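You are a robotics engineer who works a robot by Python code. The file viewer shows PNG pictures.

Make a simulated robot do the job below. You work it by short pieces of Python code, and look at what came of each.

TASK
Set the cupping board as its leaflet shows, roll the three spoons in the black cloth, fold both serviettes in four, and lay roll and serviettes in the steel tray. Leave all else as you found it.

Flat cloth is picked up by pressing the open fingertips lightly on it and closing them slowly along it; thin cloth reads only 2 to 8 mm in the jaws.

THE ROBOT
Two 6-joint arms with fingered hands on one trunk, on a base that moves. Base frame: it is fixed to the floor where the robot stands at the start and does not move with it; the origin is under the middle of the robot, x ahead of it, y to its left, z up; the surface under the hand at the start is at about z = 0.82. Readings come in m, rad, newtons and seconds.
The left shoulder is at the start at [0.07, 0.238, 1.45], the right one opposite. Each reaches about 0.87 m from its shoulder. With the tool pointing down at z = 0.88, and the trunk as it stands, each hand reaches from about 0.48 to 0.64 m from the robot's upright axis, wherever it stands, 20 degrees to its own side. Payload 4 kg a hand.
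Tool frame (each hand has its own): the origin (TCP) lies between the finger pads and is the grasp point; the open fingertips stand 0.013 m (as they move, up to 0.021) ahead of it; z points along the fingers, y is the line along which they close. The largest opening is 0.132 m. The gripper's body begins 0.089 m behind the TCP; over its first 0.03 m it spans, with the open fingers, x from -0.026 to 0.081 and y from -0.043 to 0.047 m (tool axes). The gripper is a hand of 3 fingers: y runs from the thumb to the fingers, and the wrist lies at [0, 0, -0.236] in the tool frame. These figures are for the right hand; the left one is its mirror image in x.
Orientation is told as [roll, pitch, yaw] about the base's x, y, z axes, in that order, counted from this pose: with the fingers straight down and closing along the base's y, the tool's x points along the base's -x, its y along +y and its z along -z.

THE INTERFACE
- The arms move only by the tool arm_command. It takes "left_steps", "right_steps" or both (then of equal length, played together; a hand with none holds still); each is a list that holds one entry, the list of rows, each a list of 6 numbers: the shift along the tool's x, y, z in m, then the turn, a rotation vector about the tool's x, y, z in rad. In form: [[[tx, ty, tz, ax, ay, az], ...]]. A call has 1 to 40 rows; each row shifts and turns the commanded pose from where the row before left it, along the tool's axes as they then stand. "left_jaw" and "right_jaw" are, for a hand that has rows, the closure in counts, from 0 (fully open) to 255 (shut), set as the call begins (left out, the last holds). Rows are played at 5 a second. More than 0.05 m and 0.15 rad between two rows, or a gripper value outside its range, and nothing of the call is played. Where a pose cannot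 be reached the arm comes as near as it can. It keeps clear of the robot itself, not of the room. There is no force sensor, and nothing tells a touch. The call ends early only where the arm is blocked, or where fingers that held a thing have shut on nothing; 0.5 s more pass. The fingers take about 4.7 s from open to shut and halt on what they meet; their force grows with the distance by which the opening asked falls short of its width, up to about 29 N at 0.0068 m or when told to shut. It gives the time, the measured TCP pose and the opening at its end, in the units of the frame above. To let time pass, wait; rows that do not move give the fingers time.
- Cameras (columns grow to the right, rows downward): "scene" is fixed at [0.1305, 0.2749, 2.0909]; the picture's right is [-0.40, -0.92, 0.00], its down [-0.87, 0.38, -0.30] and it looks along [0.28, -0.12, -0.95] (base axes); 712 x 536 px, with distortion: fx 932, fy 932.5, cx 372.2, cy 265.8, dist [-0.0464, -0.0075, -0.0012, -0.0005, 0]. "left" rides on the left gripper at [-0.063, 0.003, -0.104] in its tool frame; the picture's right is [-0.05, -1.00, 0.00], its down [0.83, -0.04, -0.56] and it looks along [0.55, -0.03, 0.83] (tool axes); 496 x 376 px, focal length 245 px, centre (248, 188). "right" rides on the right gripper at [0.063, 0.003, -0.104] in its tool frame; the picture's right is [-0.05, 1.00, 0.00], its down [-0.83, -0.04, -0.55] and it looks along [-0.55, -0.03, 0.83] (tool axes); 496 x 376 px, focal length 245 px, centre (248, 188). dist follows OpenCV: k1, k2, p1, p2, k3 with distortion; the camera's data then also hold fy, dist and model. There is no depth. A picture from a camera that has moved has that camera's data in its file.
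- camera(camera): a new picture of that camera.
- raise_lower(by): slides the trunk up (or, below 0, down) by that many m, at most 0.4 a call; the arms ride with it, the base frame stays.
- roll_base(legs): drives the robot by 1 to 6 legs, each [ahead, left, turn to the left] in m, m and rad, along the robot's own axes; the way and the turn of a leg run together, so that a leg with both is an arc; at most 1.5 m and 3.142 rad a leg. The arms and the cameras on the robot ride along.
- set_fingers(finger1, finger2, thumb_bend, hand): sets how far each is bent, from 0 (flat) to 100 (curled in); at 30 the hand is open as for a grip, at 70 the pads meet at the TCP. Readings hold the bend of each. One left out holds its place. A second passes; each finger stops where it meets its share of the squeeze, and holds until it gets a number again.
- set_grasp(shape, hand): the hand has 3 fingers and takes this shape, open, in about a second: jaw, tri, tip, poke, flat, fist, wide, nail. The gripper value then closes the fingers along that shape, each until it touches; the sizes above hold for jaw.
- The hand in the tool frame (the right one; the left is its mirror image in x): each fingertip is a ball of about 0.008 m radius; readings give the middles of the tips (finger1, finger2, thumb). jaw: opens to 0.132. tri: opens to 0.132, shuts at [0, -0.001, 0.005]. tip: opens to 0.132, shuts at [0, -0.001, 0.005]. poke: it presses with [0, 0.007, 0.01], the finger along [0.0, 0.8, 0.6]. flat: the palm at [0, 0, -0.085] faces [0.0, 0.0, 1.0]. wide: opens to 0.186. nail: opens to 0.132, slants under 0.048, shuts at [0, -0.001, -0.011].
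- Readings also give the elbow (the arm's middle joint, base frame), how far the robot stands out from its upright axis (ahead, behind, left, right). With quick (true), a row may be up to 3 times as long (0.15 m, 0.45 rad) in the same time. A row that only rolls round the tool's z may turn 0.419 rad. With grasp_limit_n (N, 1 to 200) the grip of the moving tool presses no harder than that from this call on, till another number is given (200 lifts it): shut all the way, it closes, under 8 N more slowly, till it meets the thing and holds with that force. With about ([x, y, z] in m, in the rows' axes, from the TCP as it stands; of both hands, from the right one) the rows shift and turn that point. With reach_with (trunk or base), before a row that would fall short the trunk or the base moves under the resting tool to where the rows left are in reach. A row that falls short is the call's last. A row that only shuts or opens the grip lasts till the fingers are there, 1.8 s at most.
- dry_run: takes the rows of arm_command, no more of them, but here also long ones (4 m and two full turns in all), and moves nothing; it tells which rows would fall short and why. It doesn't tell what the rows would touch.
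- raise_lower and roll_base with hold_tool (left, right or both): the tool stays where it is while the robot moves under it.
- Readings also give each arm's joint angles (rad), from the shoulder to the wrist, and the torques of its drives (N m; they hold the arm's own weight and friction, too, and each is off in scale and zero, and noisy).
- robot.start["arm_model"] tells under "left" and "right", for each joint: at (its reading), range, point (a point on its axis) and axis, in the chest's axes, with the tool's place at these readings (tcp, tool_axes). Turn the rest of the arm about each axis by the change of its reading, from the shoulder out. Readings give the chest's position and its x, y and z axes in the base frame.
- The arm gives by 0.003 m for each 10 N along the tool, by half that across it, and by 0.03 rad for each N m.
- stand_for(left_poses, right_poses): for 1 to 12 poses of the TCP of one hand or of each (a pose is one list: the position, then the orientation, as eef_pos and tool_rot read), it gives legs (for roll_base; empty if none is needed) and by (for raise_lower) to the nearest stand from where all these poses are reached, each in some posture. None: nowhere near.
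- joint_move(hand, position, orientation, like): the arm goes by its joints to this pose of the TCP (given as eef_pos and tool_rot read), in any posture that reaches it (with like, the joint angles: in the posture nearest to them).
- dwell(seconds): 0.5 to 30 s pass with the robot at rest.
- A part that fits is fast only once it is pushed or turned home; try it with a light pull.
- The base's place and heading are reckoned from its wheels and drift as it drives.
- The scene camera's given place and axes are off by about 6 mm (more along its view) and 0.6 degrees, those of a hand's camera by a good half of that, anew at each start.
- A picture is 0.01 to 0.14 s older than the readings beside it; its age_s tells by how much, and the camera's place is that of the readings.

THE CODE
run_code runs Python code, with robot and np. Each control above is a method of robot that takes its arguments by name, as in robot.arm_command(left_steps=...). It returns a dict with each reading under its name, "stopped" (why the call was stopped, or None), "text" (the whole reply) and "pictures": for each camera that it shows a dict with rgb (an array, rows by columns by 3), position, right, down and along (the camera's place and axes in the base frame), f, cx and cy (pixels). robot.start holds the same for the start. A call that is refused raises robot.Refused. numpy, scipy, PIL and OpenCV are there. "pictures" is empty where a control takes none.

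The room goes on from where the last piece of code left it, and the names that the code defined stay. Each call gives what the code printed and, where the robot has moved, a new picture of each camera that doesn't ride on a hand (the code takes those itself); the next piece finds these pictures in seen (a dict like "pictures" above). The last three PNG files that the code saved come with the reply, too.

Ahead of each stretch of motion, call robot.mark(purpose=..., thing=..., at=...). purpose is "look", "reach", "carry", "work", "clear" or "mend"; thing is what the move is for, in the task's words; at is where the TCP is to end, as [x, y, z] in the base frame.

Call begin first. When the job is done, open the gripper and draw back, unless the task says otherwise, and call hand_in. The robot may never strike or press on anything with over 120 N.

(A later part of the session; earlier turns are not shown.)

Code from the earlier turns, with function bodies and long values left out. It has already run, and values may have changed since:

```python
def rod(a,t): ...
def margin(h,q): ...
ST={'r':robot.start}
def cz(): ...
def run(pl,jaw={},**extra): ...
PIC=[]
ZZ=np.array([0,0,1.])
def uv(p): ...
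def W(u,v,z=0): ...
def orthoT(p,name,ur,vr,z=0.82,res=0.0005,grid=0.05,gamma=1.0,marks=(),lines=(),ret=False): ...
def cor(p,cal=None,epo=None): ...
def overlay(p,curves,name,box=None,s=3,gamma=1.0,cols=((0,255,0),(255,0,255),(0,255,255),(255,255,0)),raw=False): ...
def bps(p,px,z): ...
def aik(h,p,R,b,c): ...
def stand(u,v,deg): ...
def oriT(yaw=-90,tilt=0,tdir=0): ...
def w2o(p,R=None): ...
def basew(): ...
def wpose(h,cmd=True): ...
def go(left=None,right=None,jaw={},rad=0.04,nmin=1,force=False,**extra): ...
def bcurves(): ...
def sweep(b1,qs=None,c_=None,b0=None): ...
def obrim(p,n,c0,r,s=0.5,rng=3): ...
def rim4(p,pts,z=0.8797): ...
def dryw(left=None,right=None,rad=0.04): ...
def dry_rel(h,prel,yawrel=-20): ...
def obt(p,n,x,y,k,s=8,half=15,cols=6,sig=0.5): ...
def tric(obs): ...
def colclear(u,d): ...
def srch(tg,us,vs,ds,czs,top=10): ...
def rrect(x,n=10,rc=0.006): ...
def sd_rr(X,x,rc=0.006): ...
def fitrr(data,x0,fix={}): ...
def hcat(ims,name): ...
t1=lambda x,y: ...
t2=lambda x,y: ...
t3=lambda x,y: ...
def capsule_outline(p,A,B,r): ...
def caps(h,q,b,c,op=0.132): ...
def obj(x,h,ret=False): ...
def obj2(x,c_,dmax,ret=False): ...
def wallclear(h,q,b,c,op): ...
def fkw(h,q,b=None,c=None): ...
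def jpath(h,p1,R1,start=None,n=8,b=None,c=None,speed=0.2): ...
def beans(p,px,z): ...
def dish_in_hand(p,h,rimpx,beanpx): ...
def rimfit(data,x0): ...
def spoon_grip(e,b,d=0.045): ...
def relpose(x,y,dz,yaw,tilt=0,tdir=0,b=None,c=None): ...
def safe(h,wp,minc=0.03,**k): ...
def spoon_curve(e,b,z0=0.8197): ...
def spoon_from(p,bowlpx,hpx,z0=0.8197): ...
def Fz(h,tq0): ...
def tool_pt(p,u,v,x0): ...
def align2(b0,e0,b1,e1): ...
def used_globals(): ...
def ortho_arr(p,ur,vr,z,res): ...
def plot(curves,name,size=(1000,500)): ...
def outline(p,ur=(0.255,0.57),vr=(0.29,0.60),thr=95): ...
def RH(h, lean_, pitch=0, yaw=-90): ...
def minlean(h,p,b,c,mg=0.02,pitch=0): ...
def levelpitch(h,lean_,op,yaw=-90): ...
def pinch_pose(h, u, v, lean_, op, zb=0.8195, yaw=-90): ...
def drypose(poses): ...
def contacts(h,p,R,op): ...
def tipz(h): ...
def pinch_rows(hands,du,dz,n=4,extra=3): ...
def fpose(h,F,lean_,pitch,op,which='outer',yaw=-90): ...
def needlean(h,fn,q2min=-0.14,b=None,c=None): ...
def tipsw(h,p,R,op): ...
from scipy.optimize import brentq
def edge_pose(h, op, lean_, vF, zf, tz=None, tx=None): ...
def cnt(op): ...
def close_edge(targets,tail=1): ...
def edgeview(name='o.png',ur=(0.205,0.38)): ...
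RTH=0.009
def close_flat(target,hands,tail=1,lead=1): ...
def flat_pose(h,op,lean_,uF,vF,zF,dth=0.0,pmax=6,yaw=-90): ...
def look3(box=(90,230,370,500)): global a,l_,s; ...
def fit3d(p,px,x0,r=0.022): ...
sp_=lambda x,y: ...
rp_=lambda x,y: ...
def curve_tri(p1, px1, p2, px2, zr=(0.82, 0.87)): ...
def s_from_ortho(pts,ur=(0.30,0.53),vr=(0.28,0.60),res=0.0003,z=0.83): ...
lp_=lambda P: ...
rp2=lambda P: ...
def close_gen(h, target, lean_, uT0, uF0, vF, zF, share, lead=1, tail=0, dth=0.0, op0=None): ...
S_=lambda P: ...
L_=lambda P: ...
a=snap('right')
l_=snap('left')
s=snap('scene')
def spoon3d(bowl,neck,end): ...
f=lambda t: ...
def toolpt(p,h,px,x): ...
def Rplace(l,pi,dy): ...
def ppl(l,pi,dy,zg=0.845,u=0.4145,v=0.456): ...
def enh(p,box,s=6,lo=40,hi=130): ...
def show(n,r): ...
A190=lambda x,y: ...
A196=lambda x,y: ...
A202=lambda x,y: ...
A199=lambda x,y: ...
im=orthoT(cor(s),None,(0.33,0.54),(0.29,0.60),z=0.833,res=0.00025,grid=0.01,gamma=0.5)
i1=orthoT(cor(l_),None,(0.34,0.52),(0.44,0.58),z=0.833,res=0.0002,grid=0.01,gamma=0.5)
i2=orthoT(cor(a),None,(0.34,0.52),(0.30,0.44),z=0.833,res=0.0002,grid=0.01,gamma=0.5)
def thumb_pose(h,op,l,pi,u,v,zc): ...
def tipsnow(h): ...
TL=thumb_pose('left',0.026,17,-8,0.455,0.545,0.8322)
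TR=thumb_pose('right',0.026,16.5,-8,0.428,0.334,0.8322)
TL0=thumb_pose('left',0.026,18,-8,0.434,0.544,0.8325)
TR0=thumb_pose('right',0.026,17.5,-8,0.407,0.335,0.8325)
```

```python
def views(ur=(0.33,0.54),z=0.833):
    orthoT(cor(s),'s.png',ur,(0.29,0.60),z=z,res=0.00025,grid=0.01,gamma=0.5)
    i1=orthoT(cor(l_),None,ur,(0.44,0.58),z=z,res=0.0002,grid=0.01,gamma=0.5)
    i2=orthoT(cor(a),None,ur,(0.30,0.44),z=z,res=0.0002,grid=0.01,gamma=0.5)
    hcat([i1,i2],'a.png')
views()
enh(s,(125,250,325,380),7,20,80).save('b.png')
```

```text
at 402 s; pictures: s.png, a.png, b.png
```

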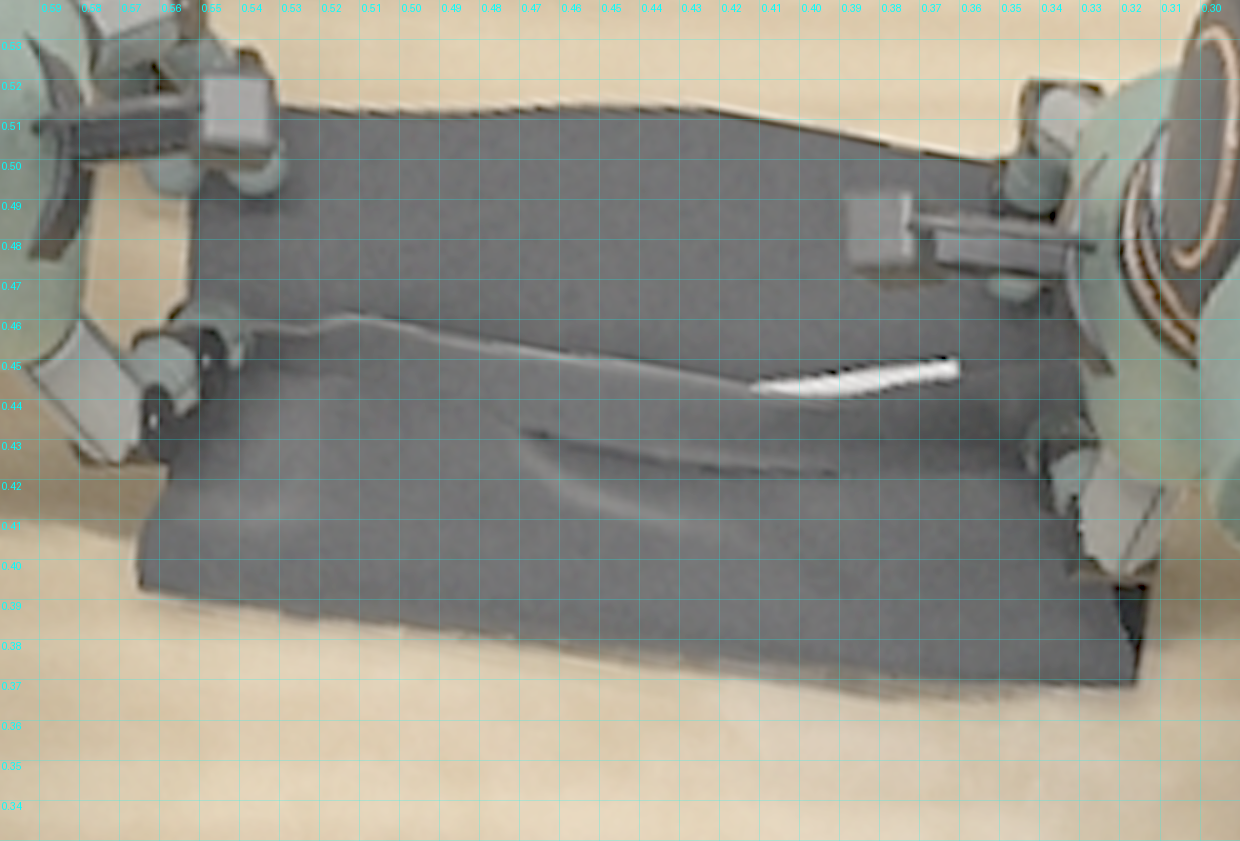

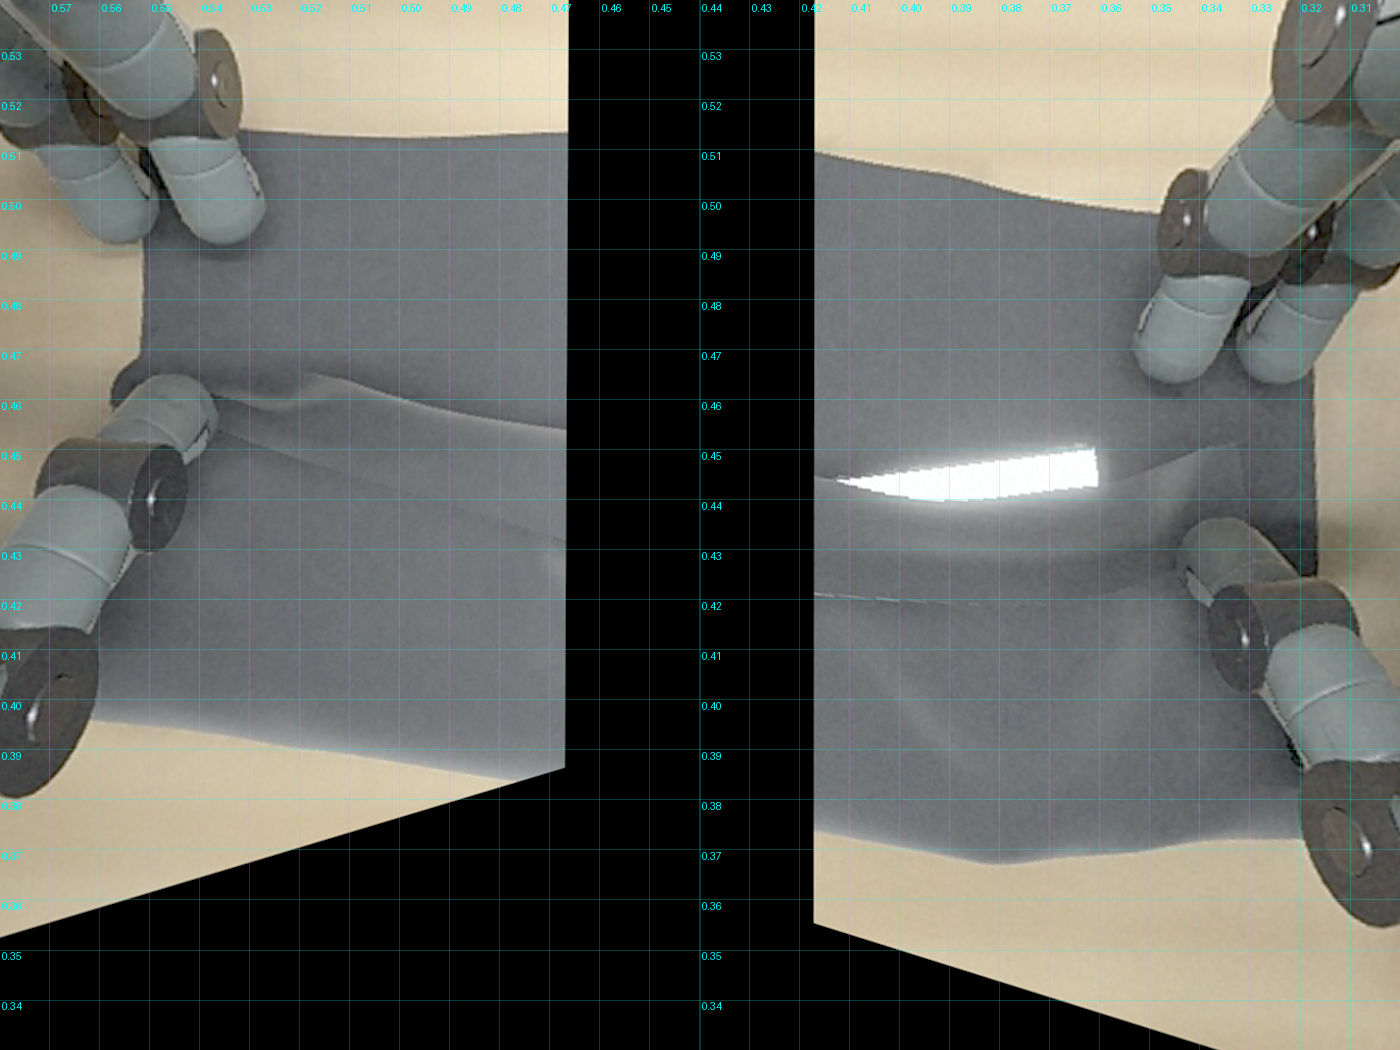

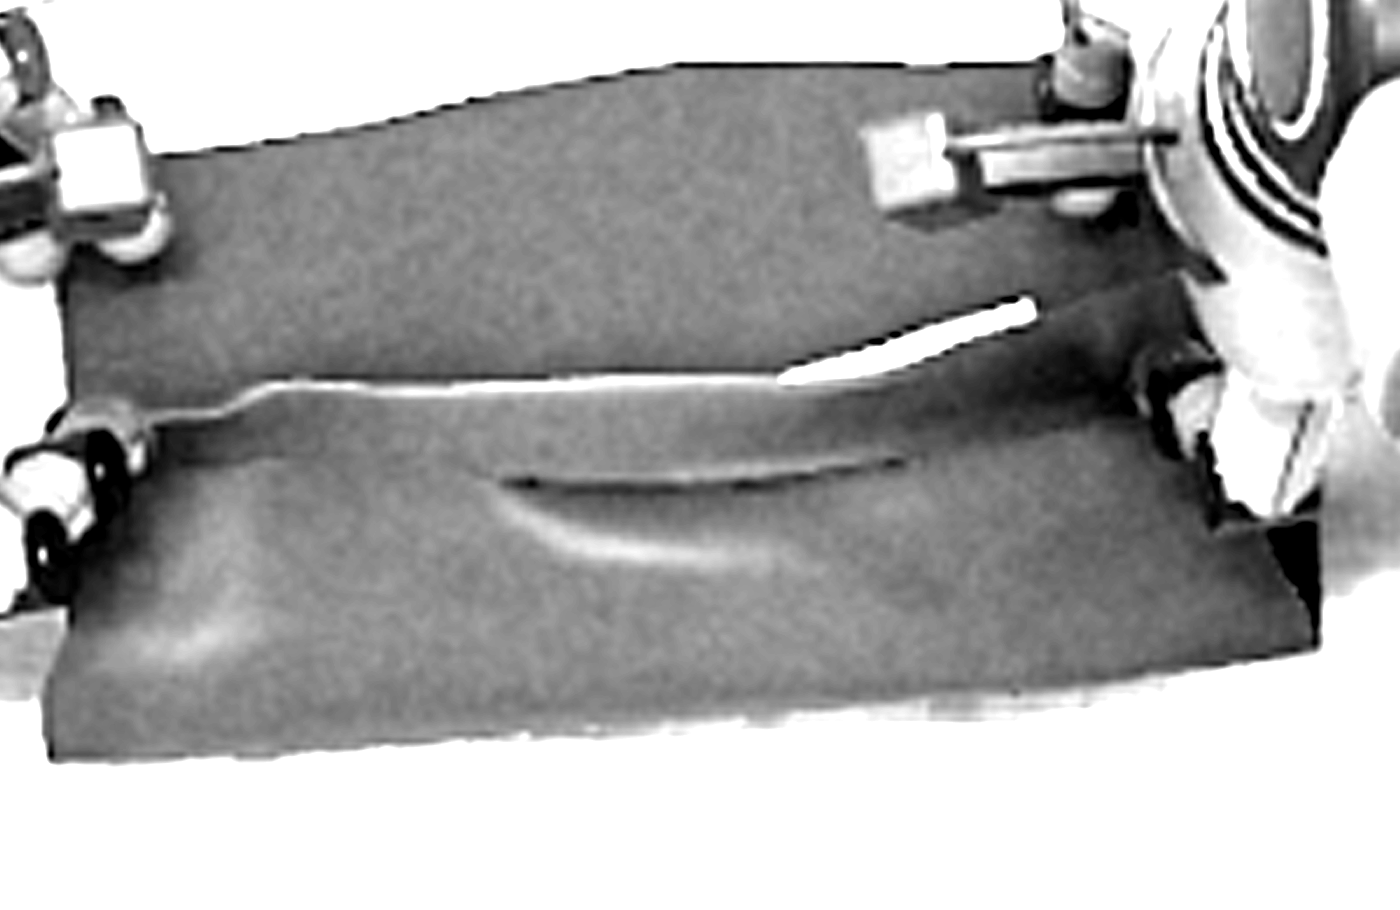

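```python
def straddle(h,op,l,uT,vT,zT,zF):
    # thumb centre at (uT,vT,zT); pitch so that the lower finger's centre is at zF
    f=lambda pi:(lambda T:(T[1,2]-T[2,2])-(zF-zT))(tipsw(h,np.zeros(3),RH(h,l,pi),op))
    pi=brentq(f,-30,30); return thumb_pose(h,op,l,pi,uT,vT,zT)
for h,op,uT,vT in (('right',0.10,0.347,0.384),('left',0.108,0.345,0.497),('right',0.057,0.347,0.384),('left',0.07,0.345,0.497)):
    print(h,op,needlean(h,lambda l:straddle(h,op,l,uT,vT,0.834,0.8315))[0])
QR=straddle('right',0.10,30,0.347,0.384,0.834,0.8315); QL=straddle('left',0.108,31,0.345,0.497,0.834,0.8315)
for h,Q,op in (('right',QR,0.10),('left',QL,0.108)): print(h,[(uv(t).round(3),t[2].round(4)) for t in tipsw(h,*Q,op)])
```

```text
right 0.1 27.5
left 0.108 29.0
right 0.057 28.5
left 0.07 30.0
right [(array([0.464, 0.395]), np.float64(0.8435)), (array([0.464, 0.374]), np.float64(0.8315)), (array([0.347, 0.384]), np.float64(0.834))]
left [(array([0.47 , 0.486]), np.float64(0.8439)), (array([0.47 , 0.507]), np.float64(0.8315)), (array([0.345, 0.497]), np.float64(0.834))]
at 402 s; pictures: none, as the robot has not moved
```

```python
wp={}
for h,Q in (('right',QR),('left',QL)):
    p0,R0_=wpose(h); wp[h]=[(p0+ZZ*0.028,R0_,0.06),(Q[0]+ZZ*0.032,Q[1],0.05)]
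    safe(h,wp[h]+[(*Q,0.04)],0.01,op=0.06,rad=0.015)
robot.mark(purpose='reach',thing='black cloth',at=QR[0].tolist())
go(left=wp['left'],right=wp['right'],jaw={'left':cnt(0.108),'right':cnt(0.10)},nmin=15,rad=0.015)
look3((90,230,370,500))
views()
```

```text
right rows 13 margin 0.04 leaflet (0.087, 'f1', [0.449, 0.333])
left rows 14 margin 0.04 leaflet (0.025, 'f1', [0.476, 0.546])
  left at [0.4914 0.4345 0.8716] err mm [-0.7 -0.5 -0.2] deg 0.10 open 0.1076 bend [37.0, 37.0, 38.0] cz 1.4795
  right at [0.47   0.3199 0.8721] err mm [-0.9  0.3  0.4] deg 0.30 open 0.0966 bend [40.0, 40.0, 42.0] cz 1.4795
pic right 229
pic left 230
pic scene 231
at 406 s; pictures: scene, s.png, a.png
```

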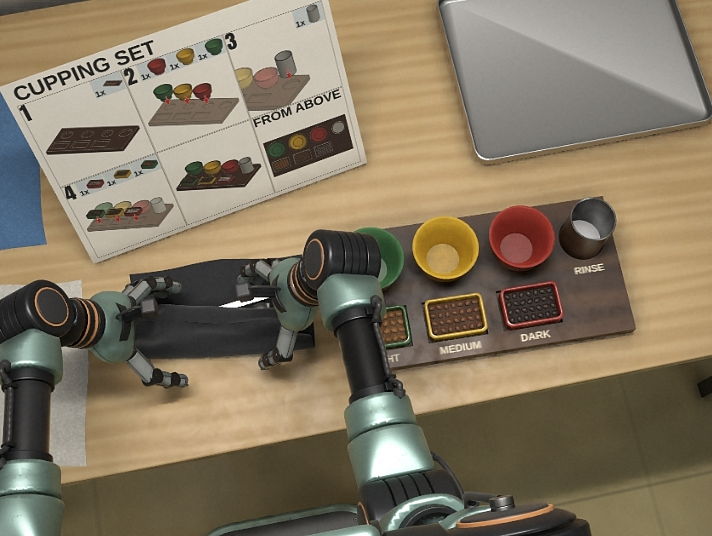

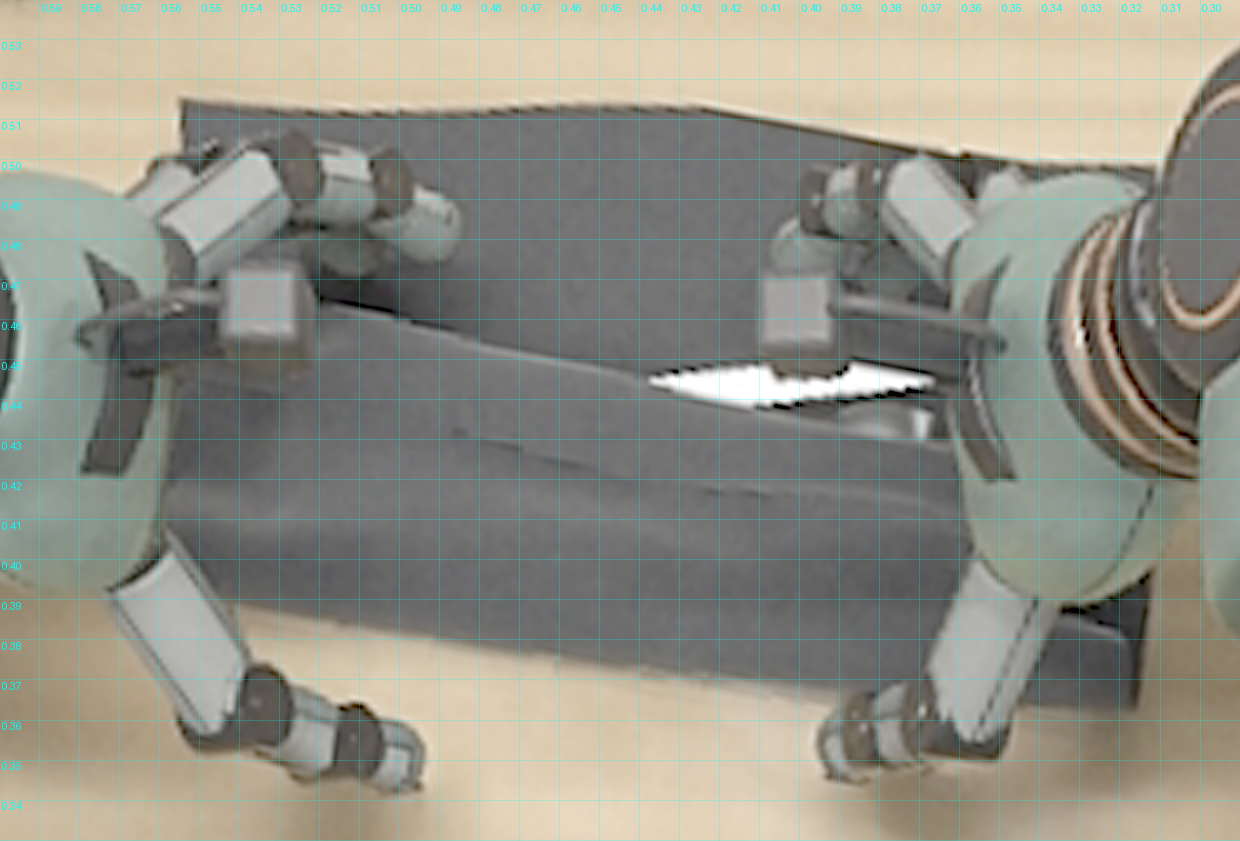

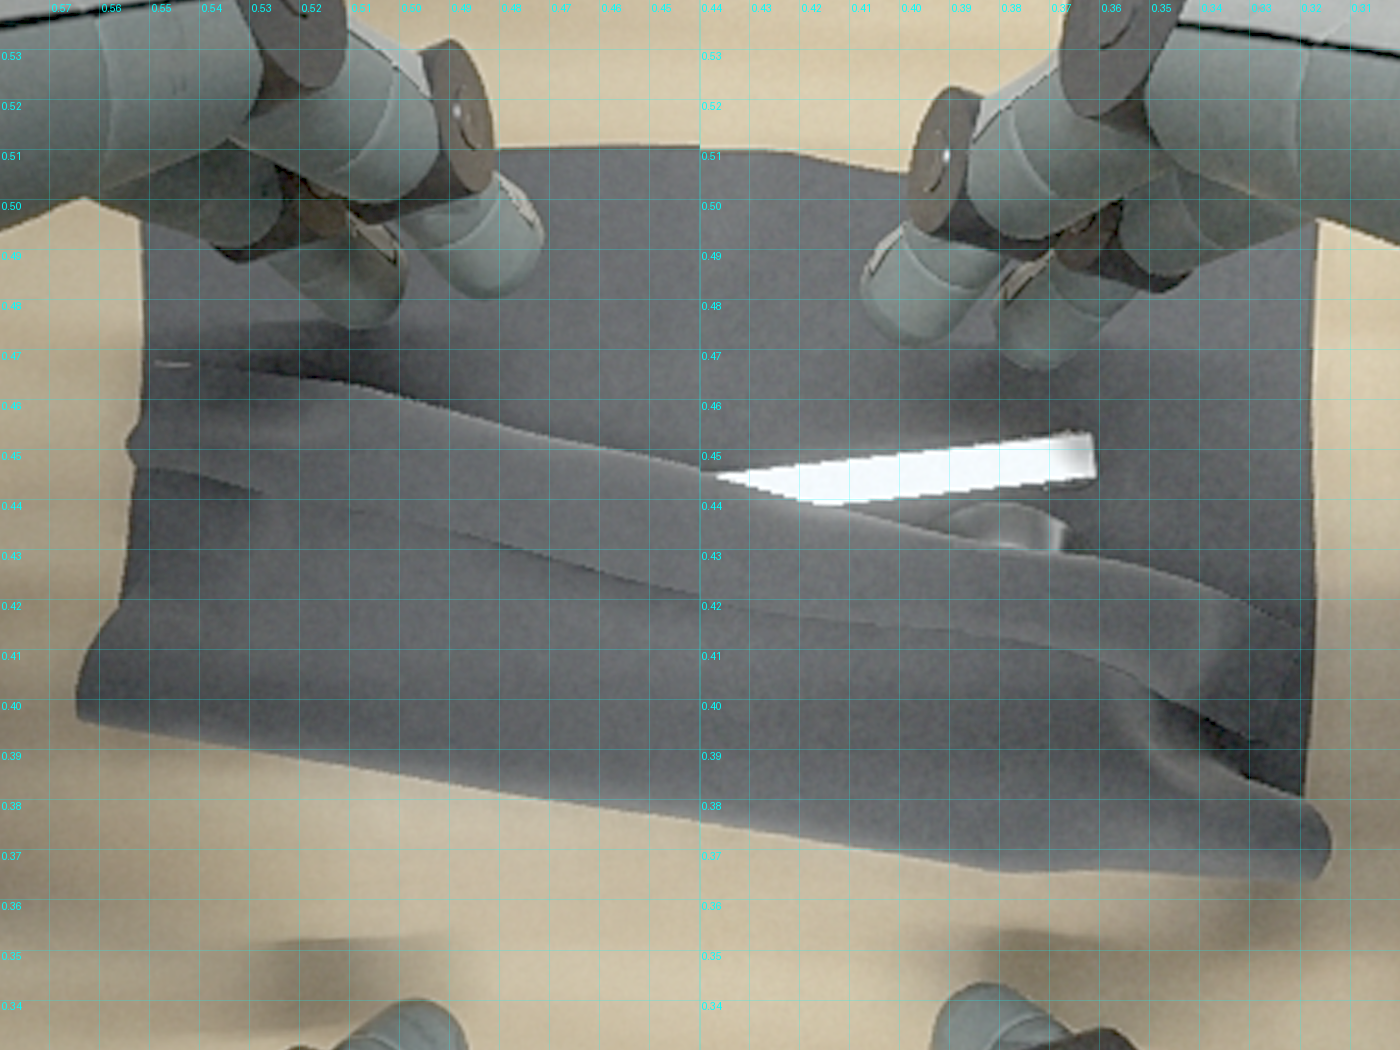

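```python
QR=straddle('right',0.0966,30,0.353,0.384,0.834,0.8315); QL=straddle('left',0.1076,31,0.351,0.497,0.834,0.8315)
robot.mark(purpose='reach',thing='black cloth',at=QR[0].tolist())
go(left=[(QL[0]+ZZ*0.015,QL[1],0.04),(*QL,0.04)],right=[(QR[0]+ZZ*0.015,QR[1],0.04),(*QR,0.04)],rad=0.01)
look3((90,230,370,500))
for h in ('left','right'): print(h,np.array(tipsnow(h)))
```

```text
left at [0.498  0.434  0.8401] err mm [ 0.2 -0.   0.3] deg 0.14 open 0.1076 bend [37.0, 37.0, 38.0] cz 1.4795
  right at [0.4754 0.3196 0.84  ] err mm [0.2 0.7 0.3] deg 0.30 open 0.0966 bend [40.0, 40.0, 42.0] cz 1.4795
pic right 232
pic left 233
pic scene 234
left [[0.4758 0.4866 0.8438]
 [0.476  0.5065 0.8319]
 [0.3507 0.4961 0.8343]]
right [[0.4671 0.3957 0.8427]
 [0.4691 0.3735 0.8311]
 [0.3511 0.3832 0.8336]]
at 407 s; pictures: scene, a.png, s.png
```

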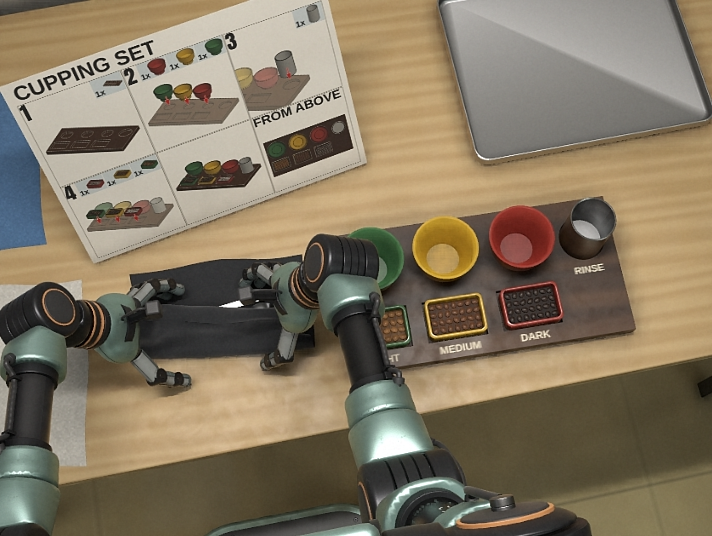

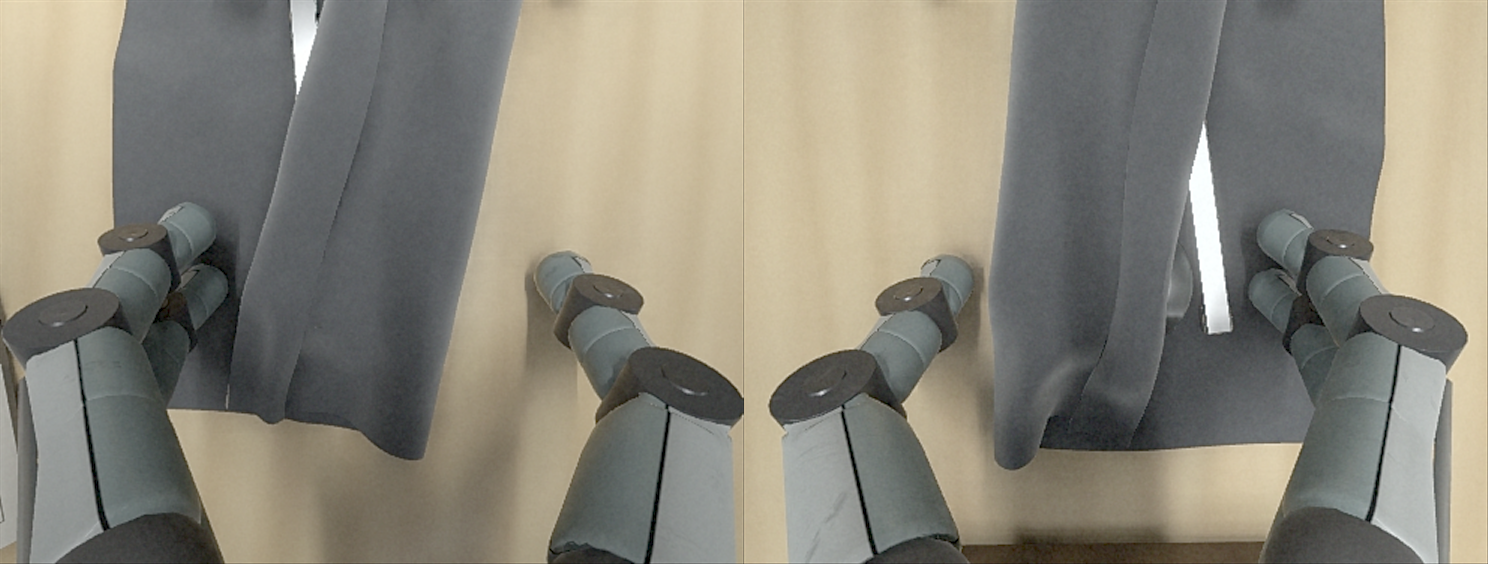

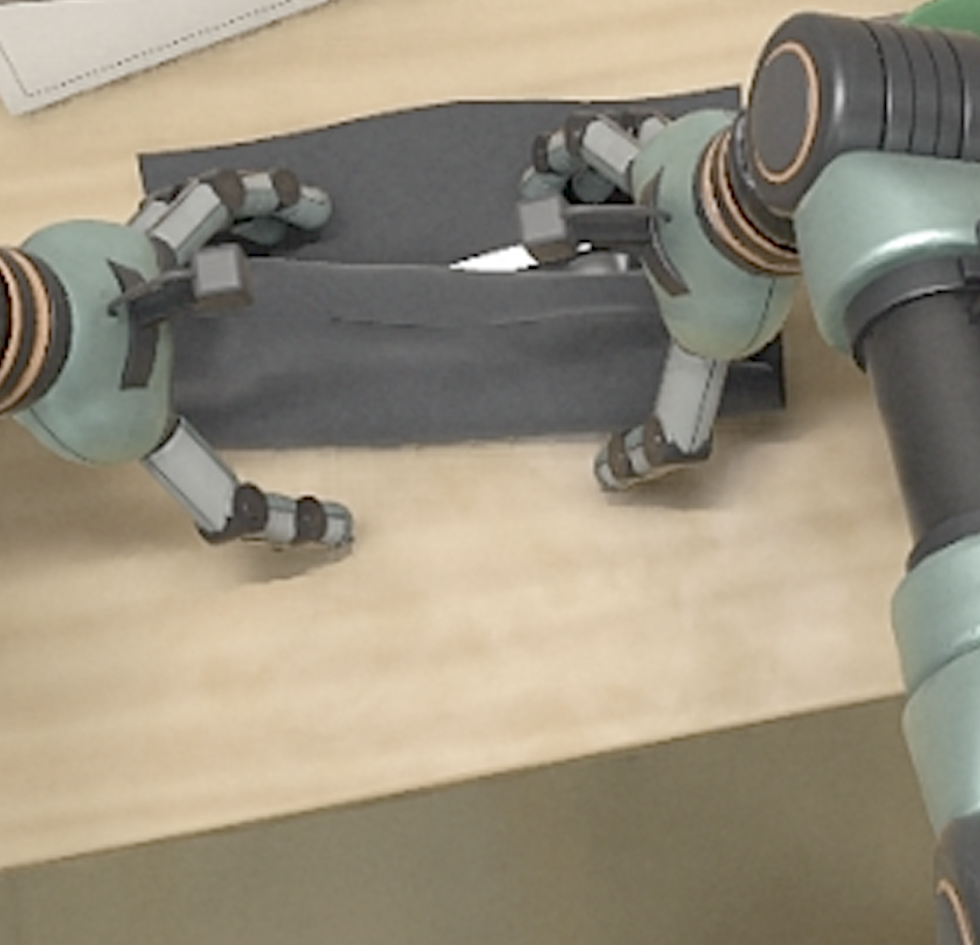

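```python
SQ={'right':dict(l=30,uT=0.353,vT=0.384),'left':dict(l=31,uT=0.351,vT=0.497)}
def squeeze(tg,du={},lim=8,zT=0.834,zF=0.8315):
    n=max(int(np.ceil(abs(ST['r'][h+'_opening']-t)/0.0056)) for h,t in tg.items())+1; pl={}
    for h,t in tg.items():
        o0=ST['r'][h+'_opening']; d=SQ[h]; sg=np.sign(t-o0); seq=[]
        for k in range(1,n+1):
            op=o0+sg*min(abs(t-o0),0.0056*(k+0.5)); seq.append(w2o(*straddle(h,op,d['l'],d['uT']+du.get(h,0)*k/n,d['vT'],zT,zF)))
        d['uT']+=du.get(h,0); pl[h]=seq
    return run(pl,{h:cnt(t) for h,t in tg.items()},grasp_limit_n=lim)
robot.mark(purpose='work',thing='spoons',at=W(0.40,0.384,0.84).tolist())
squeeze({'right':0.072,'left':0.083})
look3((90,230,370,500))
for h in ('left','right'): print(h,np.array(tipsnow(h)))
```

```text
right at [0.4624 0.3213 0.8396] err mm [-0.6  0.4 -0.1] deg 0.29 open 0.0715 bend [48.0, 48.0, 48.0] cz 1.4794
  left at [0.4856 0.4354 0.8399] err mm [-0.  -0.6  0.1] deg 0.26 open 0.0818 bend [45.0, 45.0, 45.0] cz 1.4794
pic right 235
pic left 236
pic scene 237
left [[0.4495 0.4865 0.8433]
 [0.4512 0.5069 0.8314]
 [0.3505 0.4967 0.8343]]
right [[0.4411 0.3944 0.8433]
 [0.4416 0.3736 0.8317]
 [0.353  0.3836 0.834 ]]
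at 409 s; pictures: scene, a.png, s.png
```

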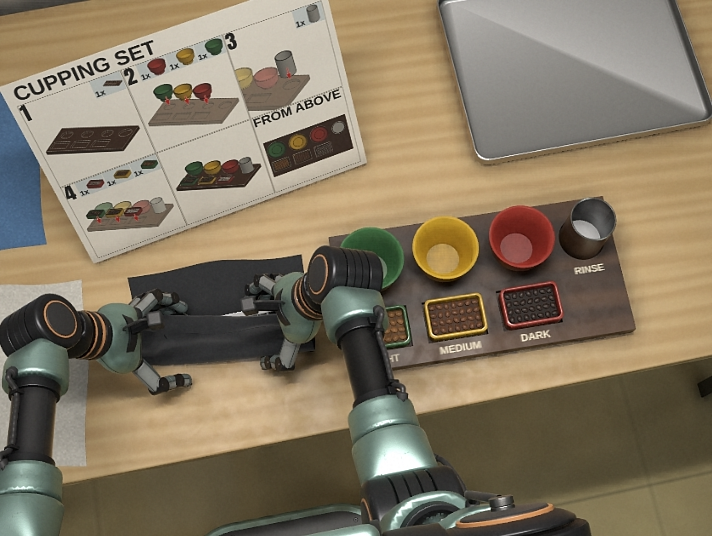

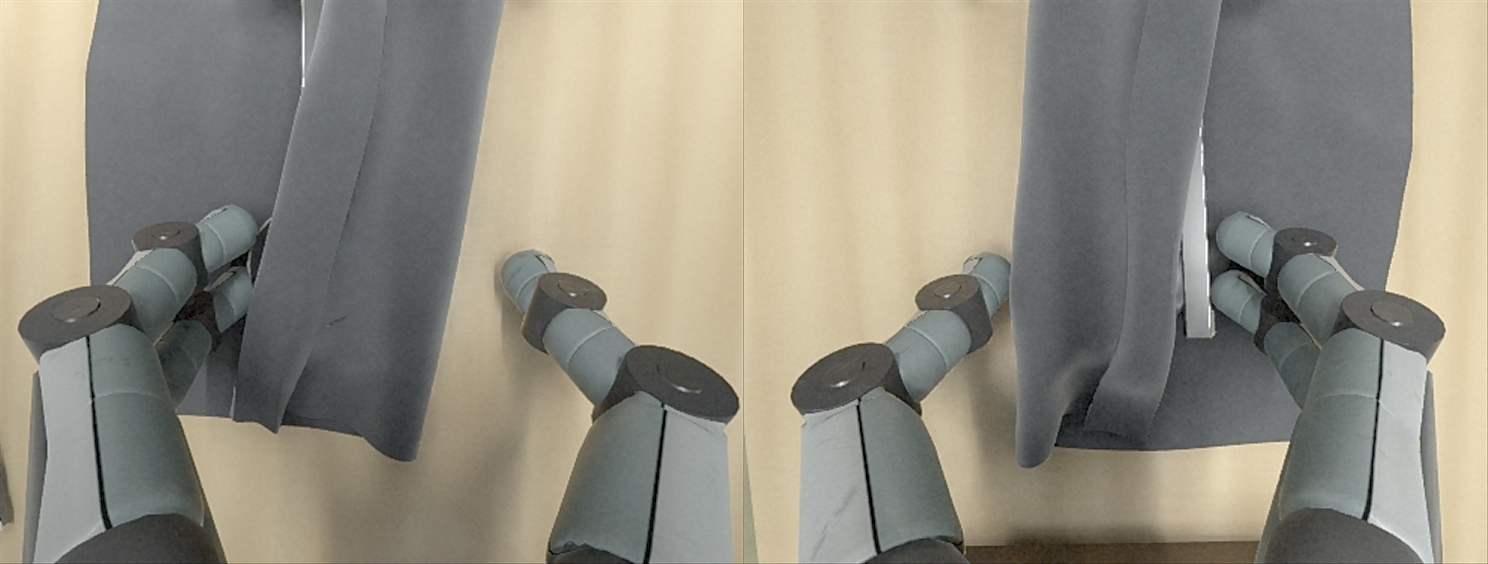

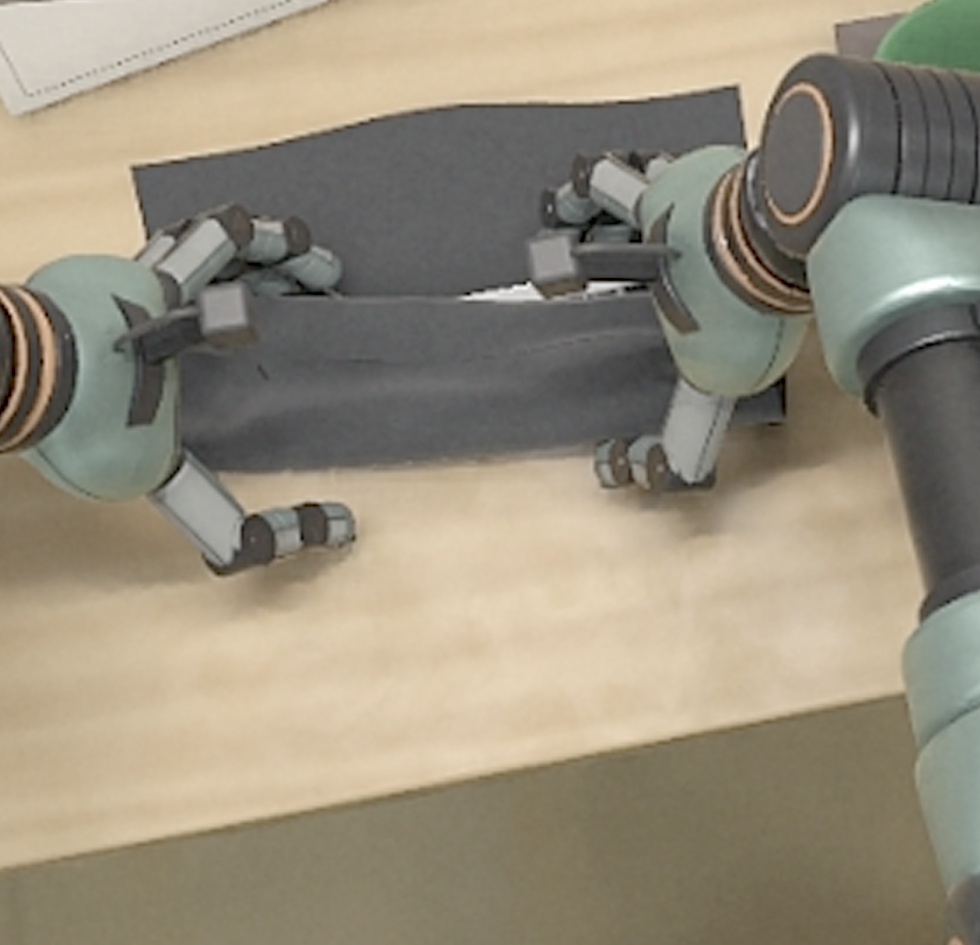

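```python
squeeze({'right':0.056,'left':0.063},du={'right':-0.003,'left':-0.002})
look3((90,230,370,500))
for h in ('left','right'): print(h,np.array(tipsnow(h)))
overlay(s,[],'b.png',box=(110,235,340,400),s=5,gamma=0.45)
```

```text
right at [0.4515 0.3234 0.8402] err mm [-0.6  0.7  0.4] deg 0.31 open 0.0552 bend [53.0, 53.0, 53.0] cz 1.4795
  left at [0.4731 0.4377 0.8401] err mm [-0.6 -0.3  0.3] deg 0.36 open 0.0603 bend [52.0, 52.0, 52.0] cz 1.4795
pic right 238
pic left 239
pic scene 240
left [[0.4281 0.4869 0.8438]
 [0.4278 0.5069 0.8308]
 [0.3505 0.4974 0.8342]]
right [[0.4231 0.3955 0.8432]
 [0.4237 0.3747 0.8304]
 [0.3504 0.3837 0.8344]]
at 410 s; pictures: scene, a.png, s.png, b.png
```

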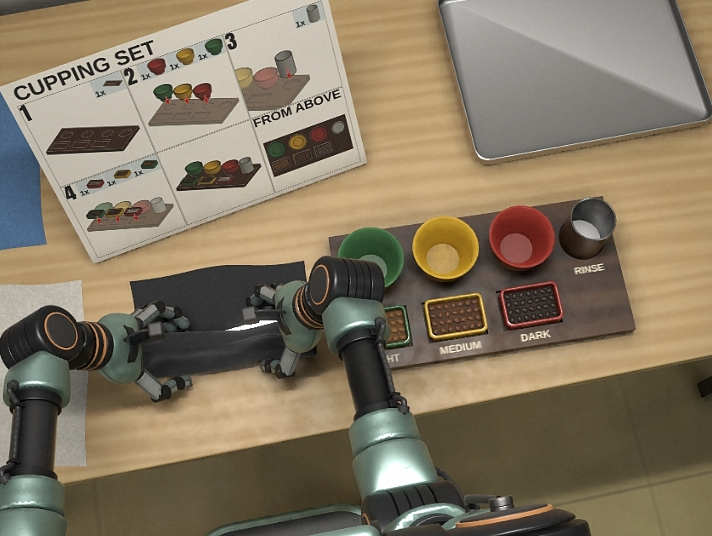

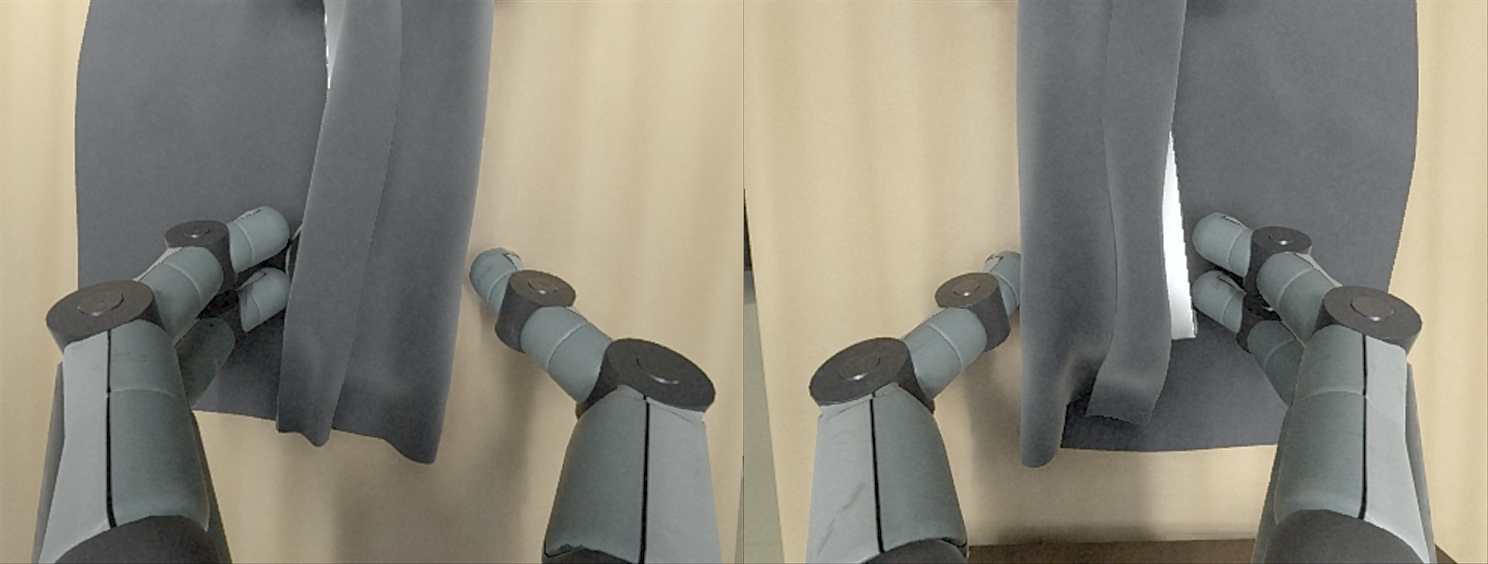

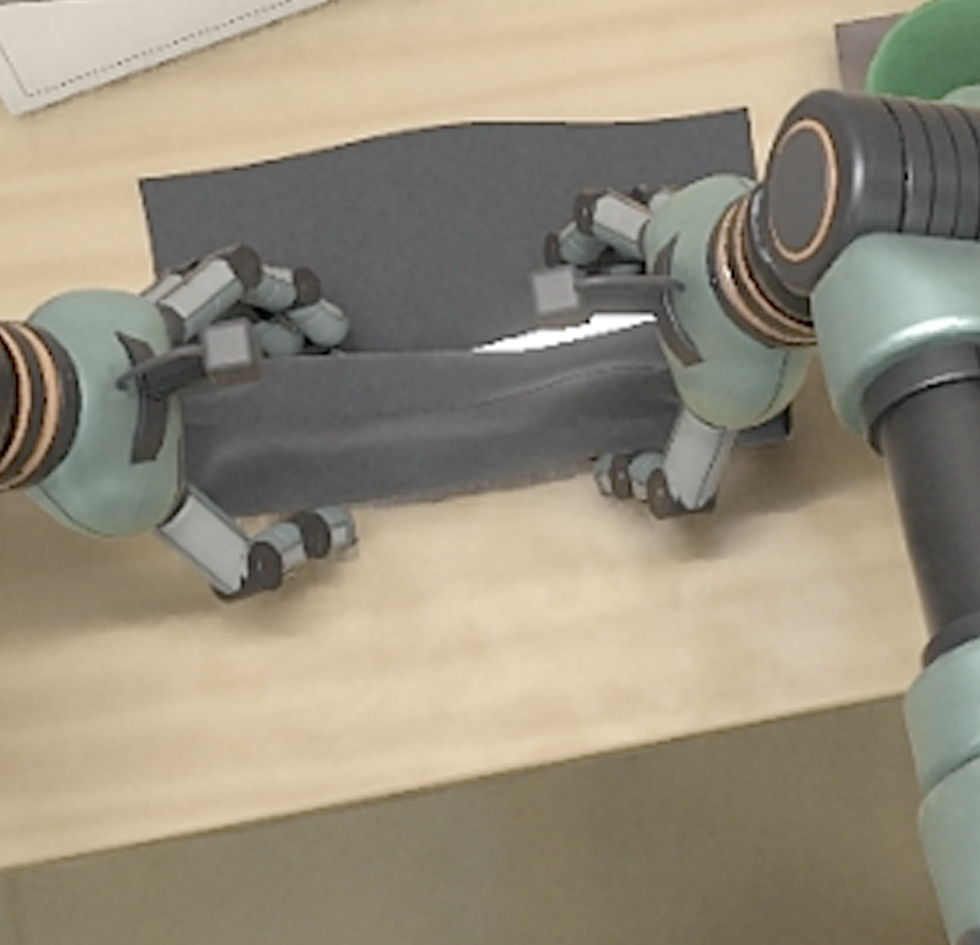

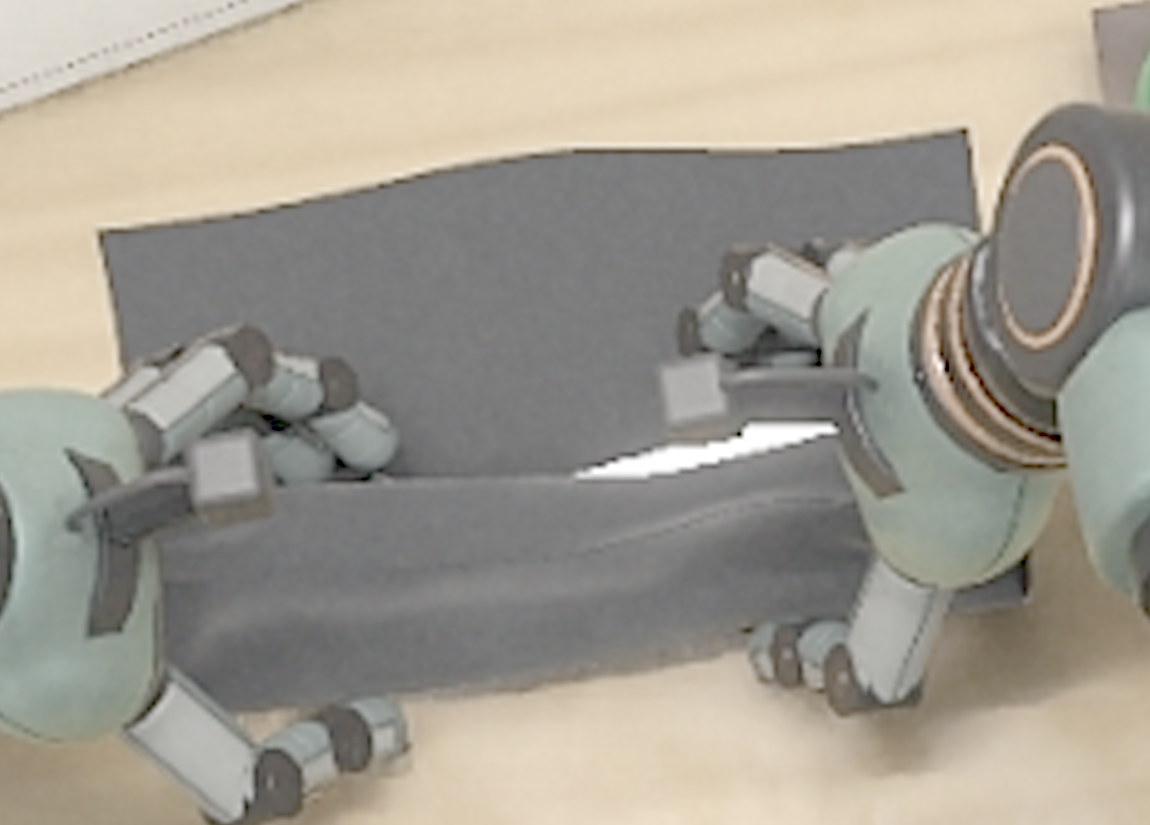

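```python
print('thumb knuckle .055',toolpt(PIC[238],'right',((968-744)/1.5,290/1.5),0.011).round(4),toolpt(PIC[238],'right',((860-744)/1.5,370/1.5),0.0125).round(4), ST['r']['right_fingertips'])
for nm,px in (('FR',(748/3.5+90,107/3.5+230)),('FL',(139/3.5+90,180/3.5+230))): print(nm,uv(bps(s,np.array([px]),0.8205)[0]))
```

```text
thumb knuckle .055 [ 0.011  -0.0411 -0.0184] [ 0.0125 -0.0535 -0.0499] [[0.0125, 0.0365, 0.0056], [-0.0119, 0.0364, 0.0063], [-0.0001, -0.0366, 0.0037]]
FR [0.4925 0.3094]
FL [0.5085 0.5582]
at 410 s; pictures: none, as the robot has not moved
```

```python
YW={'left':-180,'right':0}
def side_pose(h,op,uF,vF,zF,yaw=None,R=None):
    R=oriT(YW[h] if yaw is None else yaw) if R is None else R; T=tipsw(h,np.zeros(3),R,op)
    return W(uF,vF,zF+0.008)-(T[0]+T[1])/2,R
for h,uF,vF,degs in (('left',0.496,0.503,(-7,-8,-9,-10,-11,-12)),('right',0.48,0.3645,(5,6,7,8,9,10))):
    for d in degs:
        b=stand(-0.04,0.446,d); qs=[aik(h,*side_pose(h,op,uF,vF,0.8205),b,cz()) for op in (0.048,0.0)]
        print(h,d,[None if q is None else (q.round(2).tolist(),margin(h,q).min().round(3)) for q in qs])
```

```text
left -7 [([0.47, -0.15, 0.0, 0.73, -0.14, -1.2, -1.33], np.float64(0.028)), ([0.5, -0.18, 0.0, 0.65, -0.18, -1.17, -1.29], np.float64(-0.009))]
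left -8 [([0.45, -0.13, 0.0, 0.76, -0.13, -1.22, -1.33], np.float64(0.043)), ([0.48, -0.17, 0.0, 0.7, -0.17, -1.19, -1.29], np.float64(0.004))]
left -9 [([0.43, -0.12, 0.0, 0.8, -0.12, -1.23, -1.33], np.float64(0.057)), ([0.46, -0.16, 0.0, 0.74, -0.15, -1.2, -1.29], np.float64(0.018))]
left -10 [([0.41, -0.1, 0.0, 0.83, -0.1, -1.24, -1.32], np.float64(0.072)), ([0.44, -0.14, 0.0, 0.77, -0.14, -1.22, -1.29], np.float64(0.032))]
left -11 [([0.39, -0.09, 0.0, 0.86, -0.09, -1.25, -1.32], np.float64(0.087)), ([0.42, -0.13, 0.0, 0.8, -0.13, -1.23, -1.28], np.float64(0.047))]
left -12 [([0.37, -0.07, 0.0, 0.89, -0.07, -1.26, -1.31], np.float64(0.103)), ([0.4, -0.11, 0.0, 0.84, -0.11, -1.24, -1.28], np.float64(0.062))]
right 5 [([0.4, -0.14, 0.0, 0.84, -0.14, -1.24, -1.38], np.float64(0.031)), ([0.42, -0.18, 0.0, 0.79, -0.18, -1.22, -1.34], np.float64(-0.009))]
right 6 [([0.38, -0.13, 0.0, 0.87, -0.13, -1.25, -1.38], np.float64(0.046)), ([0.4, -0.17, 0.0, 0.82, -0.17, -1.23, -1.34], np.float64(0.005))]
right 7 [([0.36, -0.11, 0.0, 0.9, -0.11, -1.26, -1.37], np.float64(0.061)), ([0.39, -0.16, 0.0, 0.85, -0.15, -1.24, -1.34], np.float64(0.019))]
right 8 [([0.35, -0.1, 0.0, 0.92, -0.1, -1.27, -1.37], np.float64(0.076)), ([0.37, -0.14, 0.0, 0.88, -0.14, -1.26, -1.34], np.float64(0.034))]
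right 9 [([0.33, -0.08, 0.0, 0.95, -0.09, -1.28, -1.36], np.float64(0.091)), ([0.35, -0.13, 0.0, 0.91, -0.13, -1.27, -1.33], np.float64(0.048))]
right 10 [([0.31, -0.07, 0.0, 0.98, -0.07, -1.29, -1.36], np.float64(0.107)), ([0.34, -0.11, 0.0, 0.93, -0.11, -1.28, -1.33], np.float64(0.063))]
at 410 s; pictures: none, as the robot has not moved
```

```python
def carry_pose(p,R,b1,b0=None):
    # the pose that, at base b0, rides to (p,R) at base b1
    b0=basew() if b0 is None else np.array(b0); b1=np.array(b1); Rr=rod(ZZ,b0[2]-b1[2])
    return np.r_[b0[:2],0]+Rr@(p-np.r_[b1[:2],0]),Rr@R
SBL=stand(-0.04,0.446,-10.5); SBR=stand(-0.04,0.446,8.5)
pL,RL_=side_pose('left',0.048,0.496,0.503,0.8205); pR,RR_=side_pose('right',0.048,0.48,0.3645,0.8205)
HL=carry_pose(pL+ZZ*0.05,RL_,SBL); HR=carry_pose(pR+ZZ*0.10,RR_,SBR)
print(uv(HL[0]),uv(HR[0]))
robot.mark(purpose='clear',thing='black cloth',at=HR[0].tolist())
squeeze({'right':0.072,'left':0.075},du={'right':-0.008,'left':-0.007},zF=0.833,zT=0.835)
wp={}
for h,H in (('left',HL),('right',HR)):
    p0,R0_=wpose(h); wp[h]=[(p0+ZZ*0.05,R0_,0.08),(*H,0.15)]
    safe(h,wp[h],0.02,op=0.07,rad=0.025)
sweep(SBL,{h:aik(h,*H,basew(),cz()) for h,H in (('left',HL),('right',HR))})
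robot.mark(purpose='reach',thing='black cloth',at=pL.tolist())
go(left=wp['left'],right=wp['right'],rad=0.025)
look3((90,230,370,500))
overlay(s,[],'b.png',box=(110,235,340,400),s=5,gamma=0.45)
```

```text
[0.4719 0.6288] [0.4568 0.2545]
  right at [0.4518 0.323  0.8415] err mm [-0.3  0.3  0.5] deg 0.27 open 0.0719 bend [49.0, 48.0, 49.0] cz 1.4795
  left at [0.4726 0.4376 0.8414] err mm [-0.2 -0.6  0.4] deg 0.18 open 0.0737 bend [47.0, 47.0, 48.0] cz 1.4795
left rows 16 margin 0.03 leaflet (0.061, 'f1', [0.472, 0.629])
right rows 16 margin 0.04 leaflet (0.132, 'f1', [0.387, 0.382])
base [-0.04   0.446] col 0.340 | l tcp [0.47 0.63] z 0.88 leaf (0.062, 'f1') wall 0.49 | r tcp [0.46 0.25] z 0.93 leaf (0.138, 'f1') wall 0.51
base [-0.04   0.446] col 0.337 | l tcp [0.48 0.61] z 0.88 leaf (0.062, 'f1') wall 0.49 | r tcp [0.45 0.24] z 0.93 leaf (0.144, 'f1') wall 0.52
base [-0.04   0.446] col 0.334 | l tcp [0.48 0.6 ] z 0.88 leaf (0.062, 'f1') wall 0.48 | r tcp [0.44 0.22] z 0.93 leaf (0.15, 'f1') wall 0.52
base [-0.04   0.446] col 0.331 | l tcp [0.49 0.58] z 0.88 leaf (0.063, 'f1') wall 0.48 | r tcp [0.44 0.21] z 0.93 leaf (0.157, 'f1') wall 0.53
base [-0.04   0.446] col 0.328 | l tcp [0.49 0.57] z 0.88 leaf (0.064, 'f1') wall 0.48 | r tcp [0.43 0.2 ] z 0.93 leaf (0.164, 'f1') wall 0.54
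base [-0.04   0.446] col 0.325 | l tcp [0.49 0.55] z 0.88 leaf (0.062, 'f2') wall 0.47 | r tcp [0.42 0.18] z 0.93 leaf (0.171, 'f1') wall 0.54
base [-0.04   0.446] col 0.322 | l tcp [0.5  0.54] z 0.88 leaf (0.055, 'f2') wall 0.47 | r tcp [0.42 0.17] z 0.93 leaf (0.179, 'f1') wall 0.55
  left at [0.5765 0.5515 0.8832] err mm [ 0.  -0.8 -0.3] deg 0.41 open 0.0737 bend [47.0, 47.0, 48.0] cz 1.4794
  right at [0.5003 0.1864 0.934 ] err mm [-0.1  0.8  0.5] deg 0.48 open 0.0719 bend [49.0, 48.0, 49.0] cz 1.4794
pic right 241
pic left 242
pic scene 243
at 415 s; pictures: scene, a.png, s.png, b.png
```

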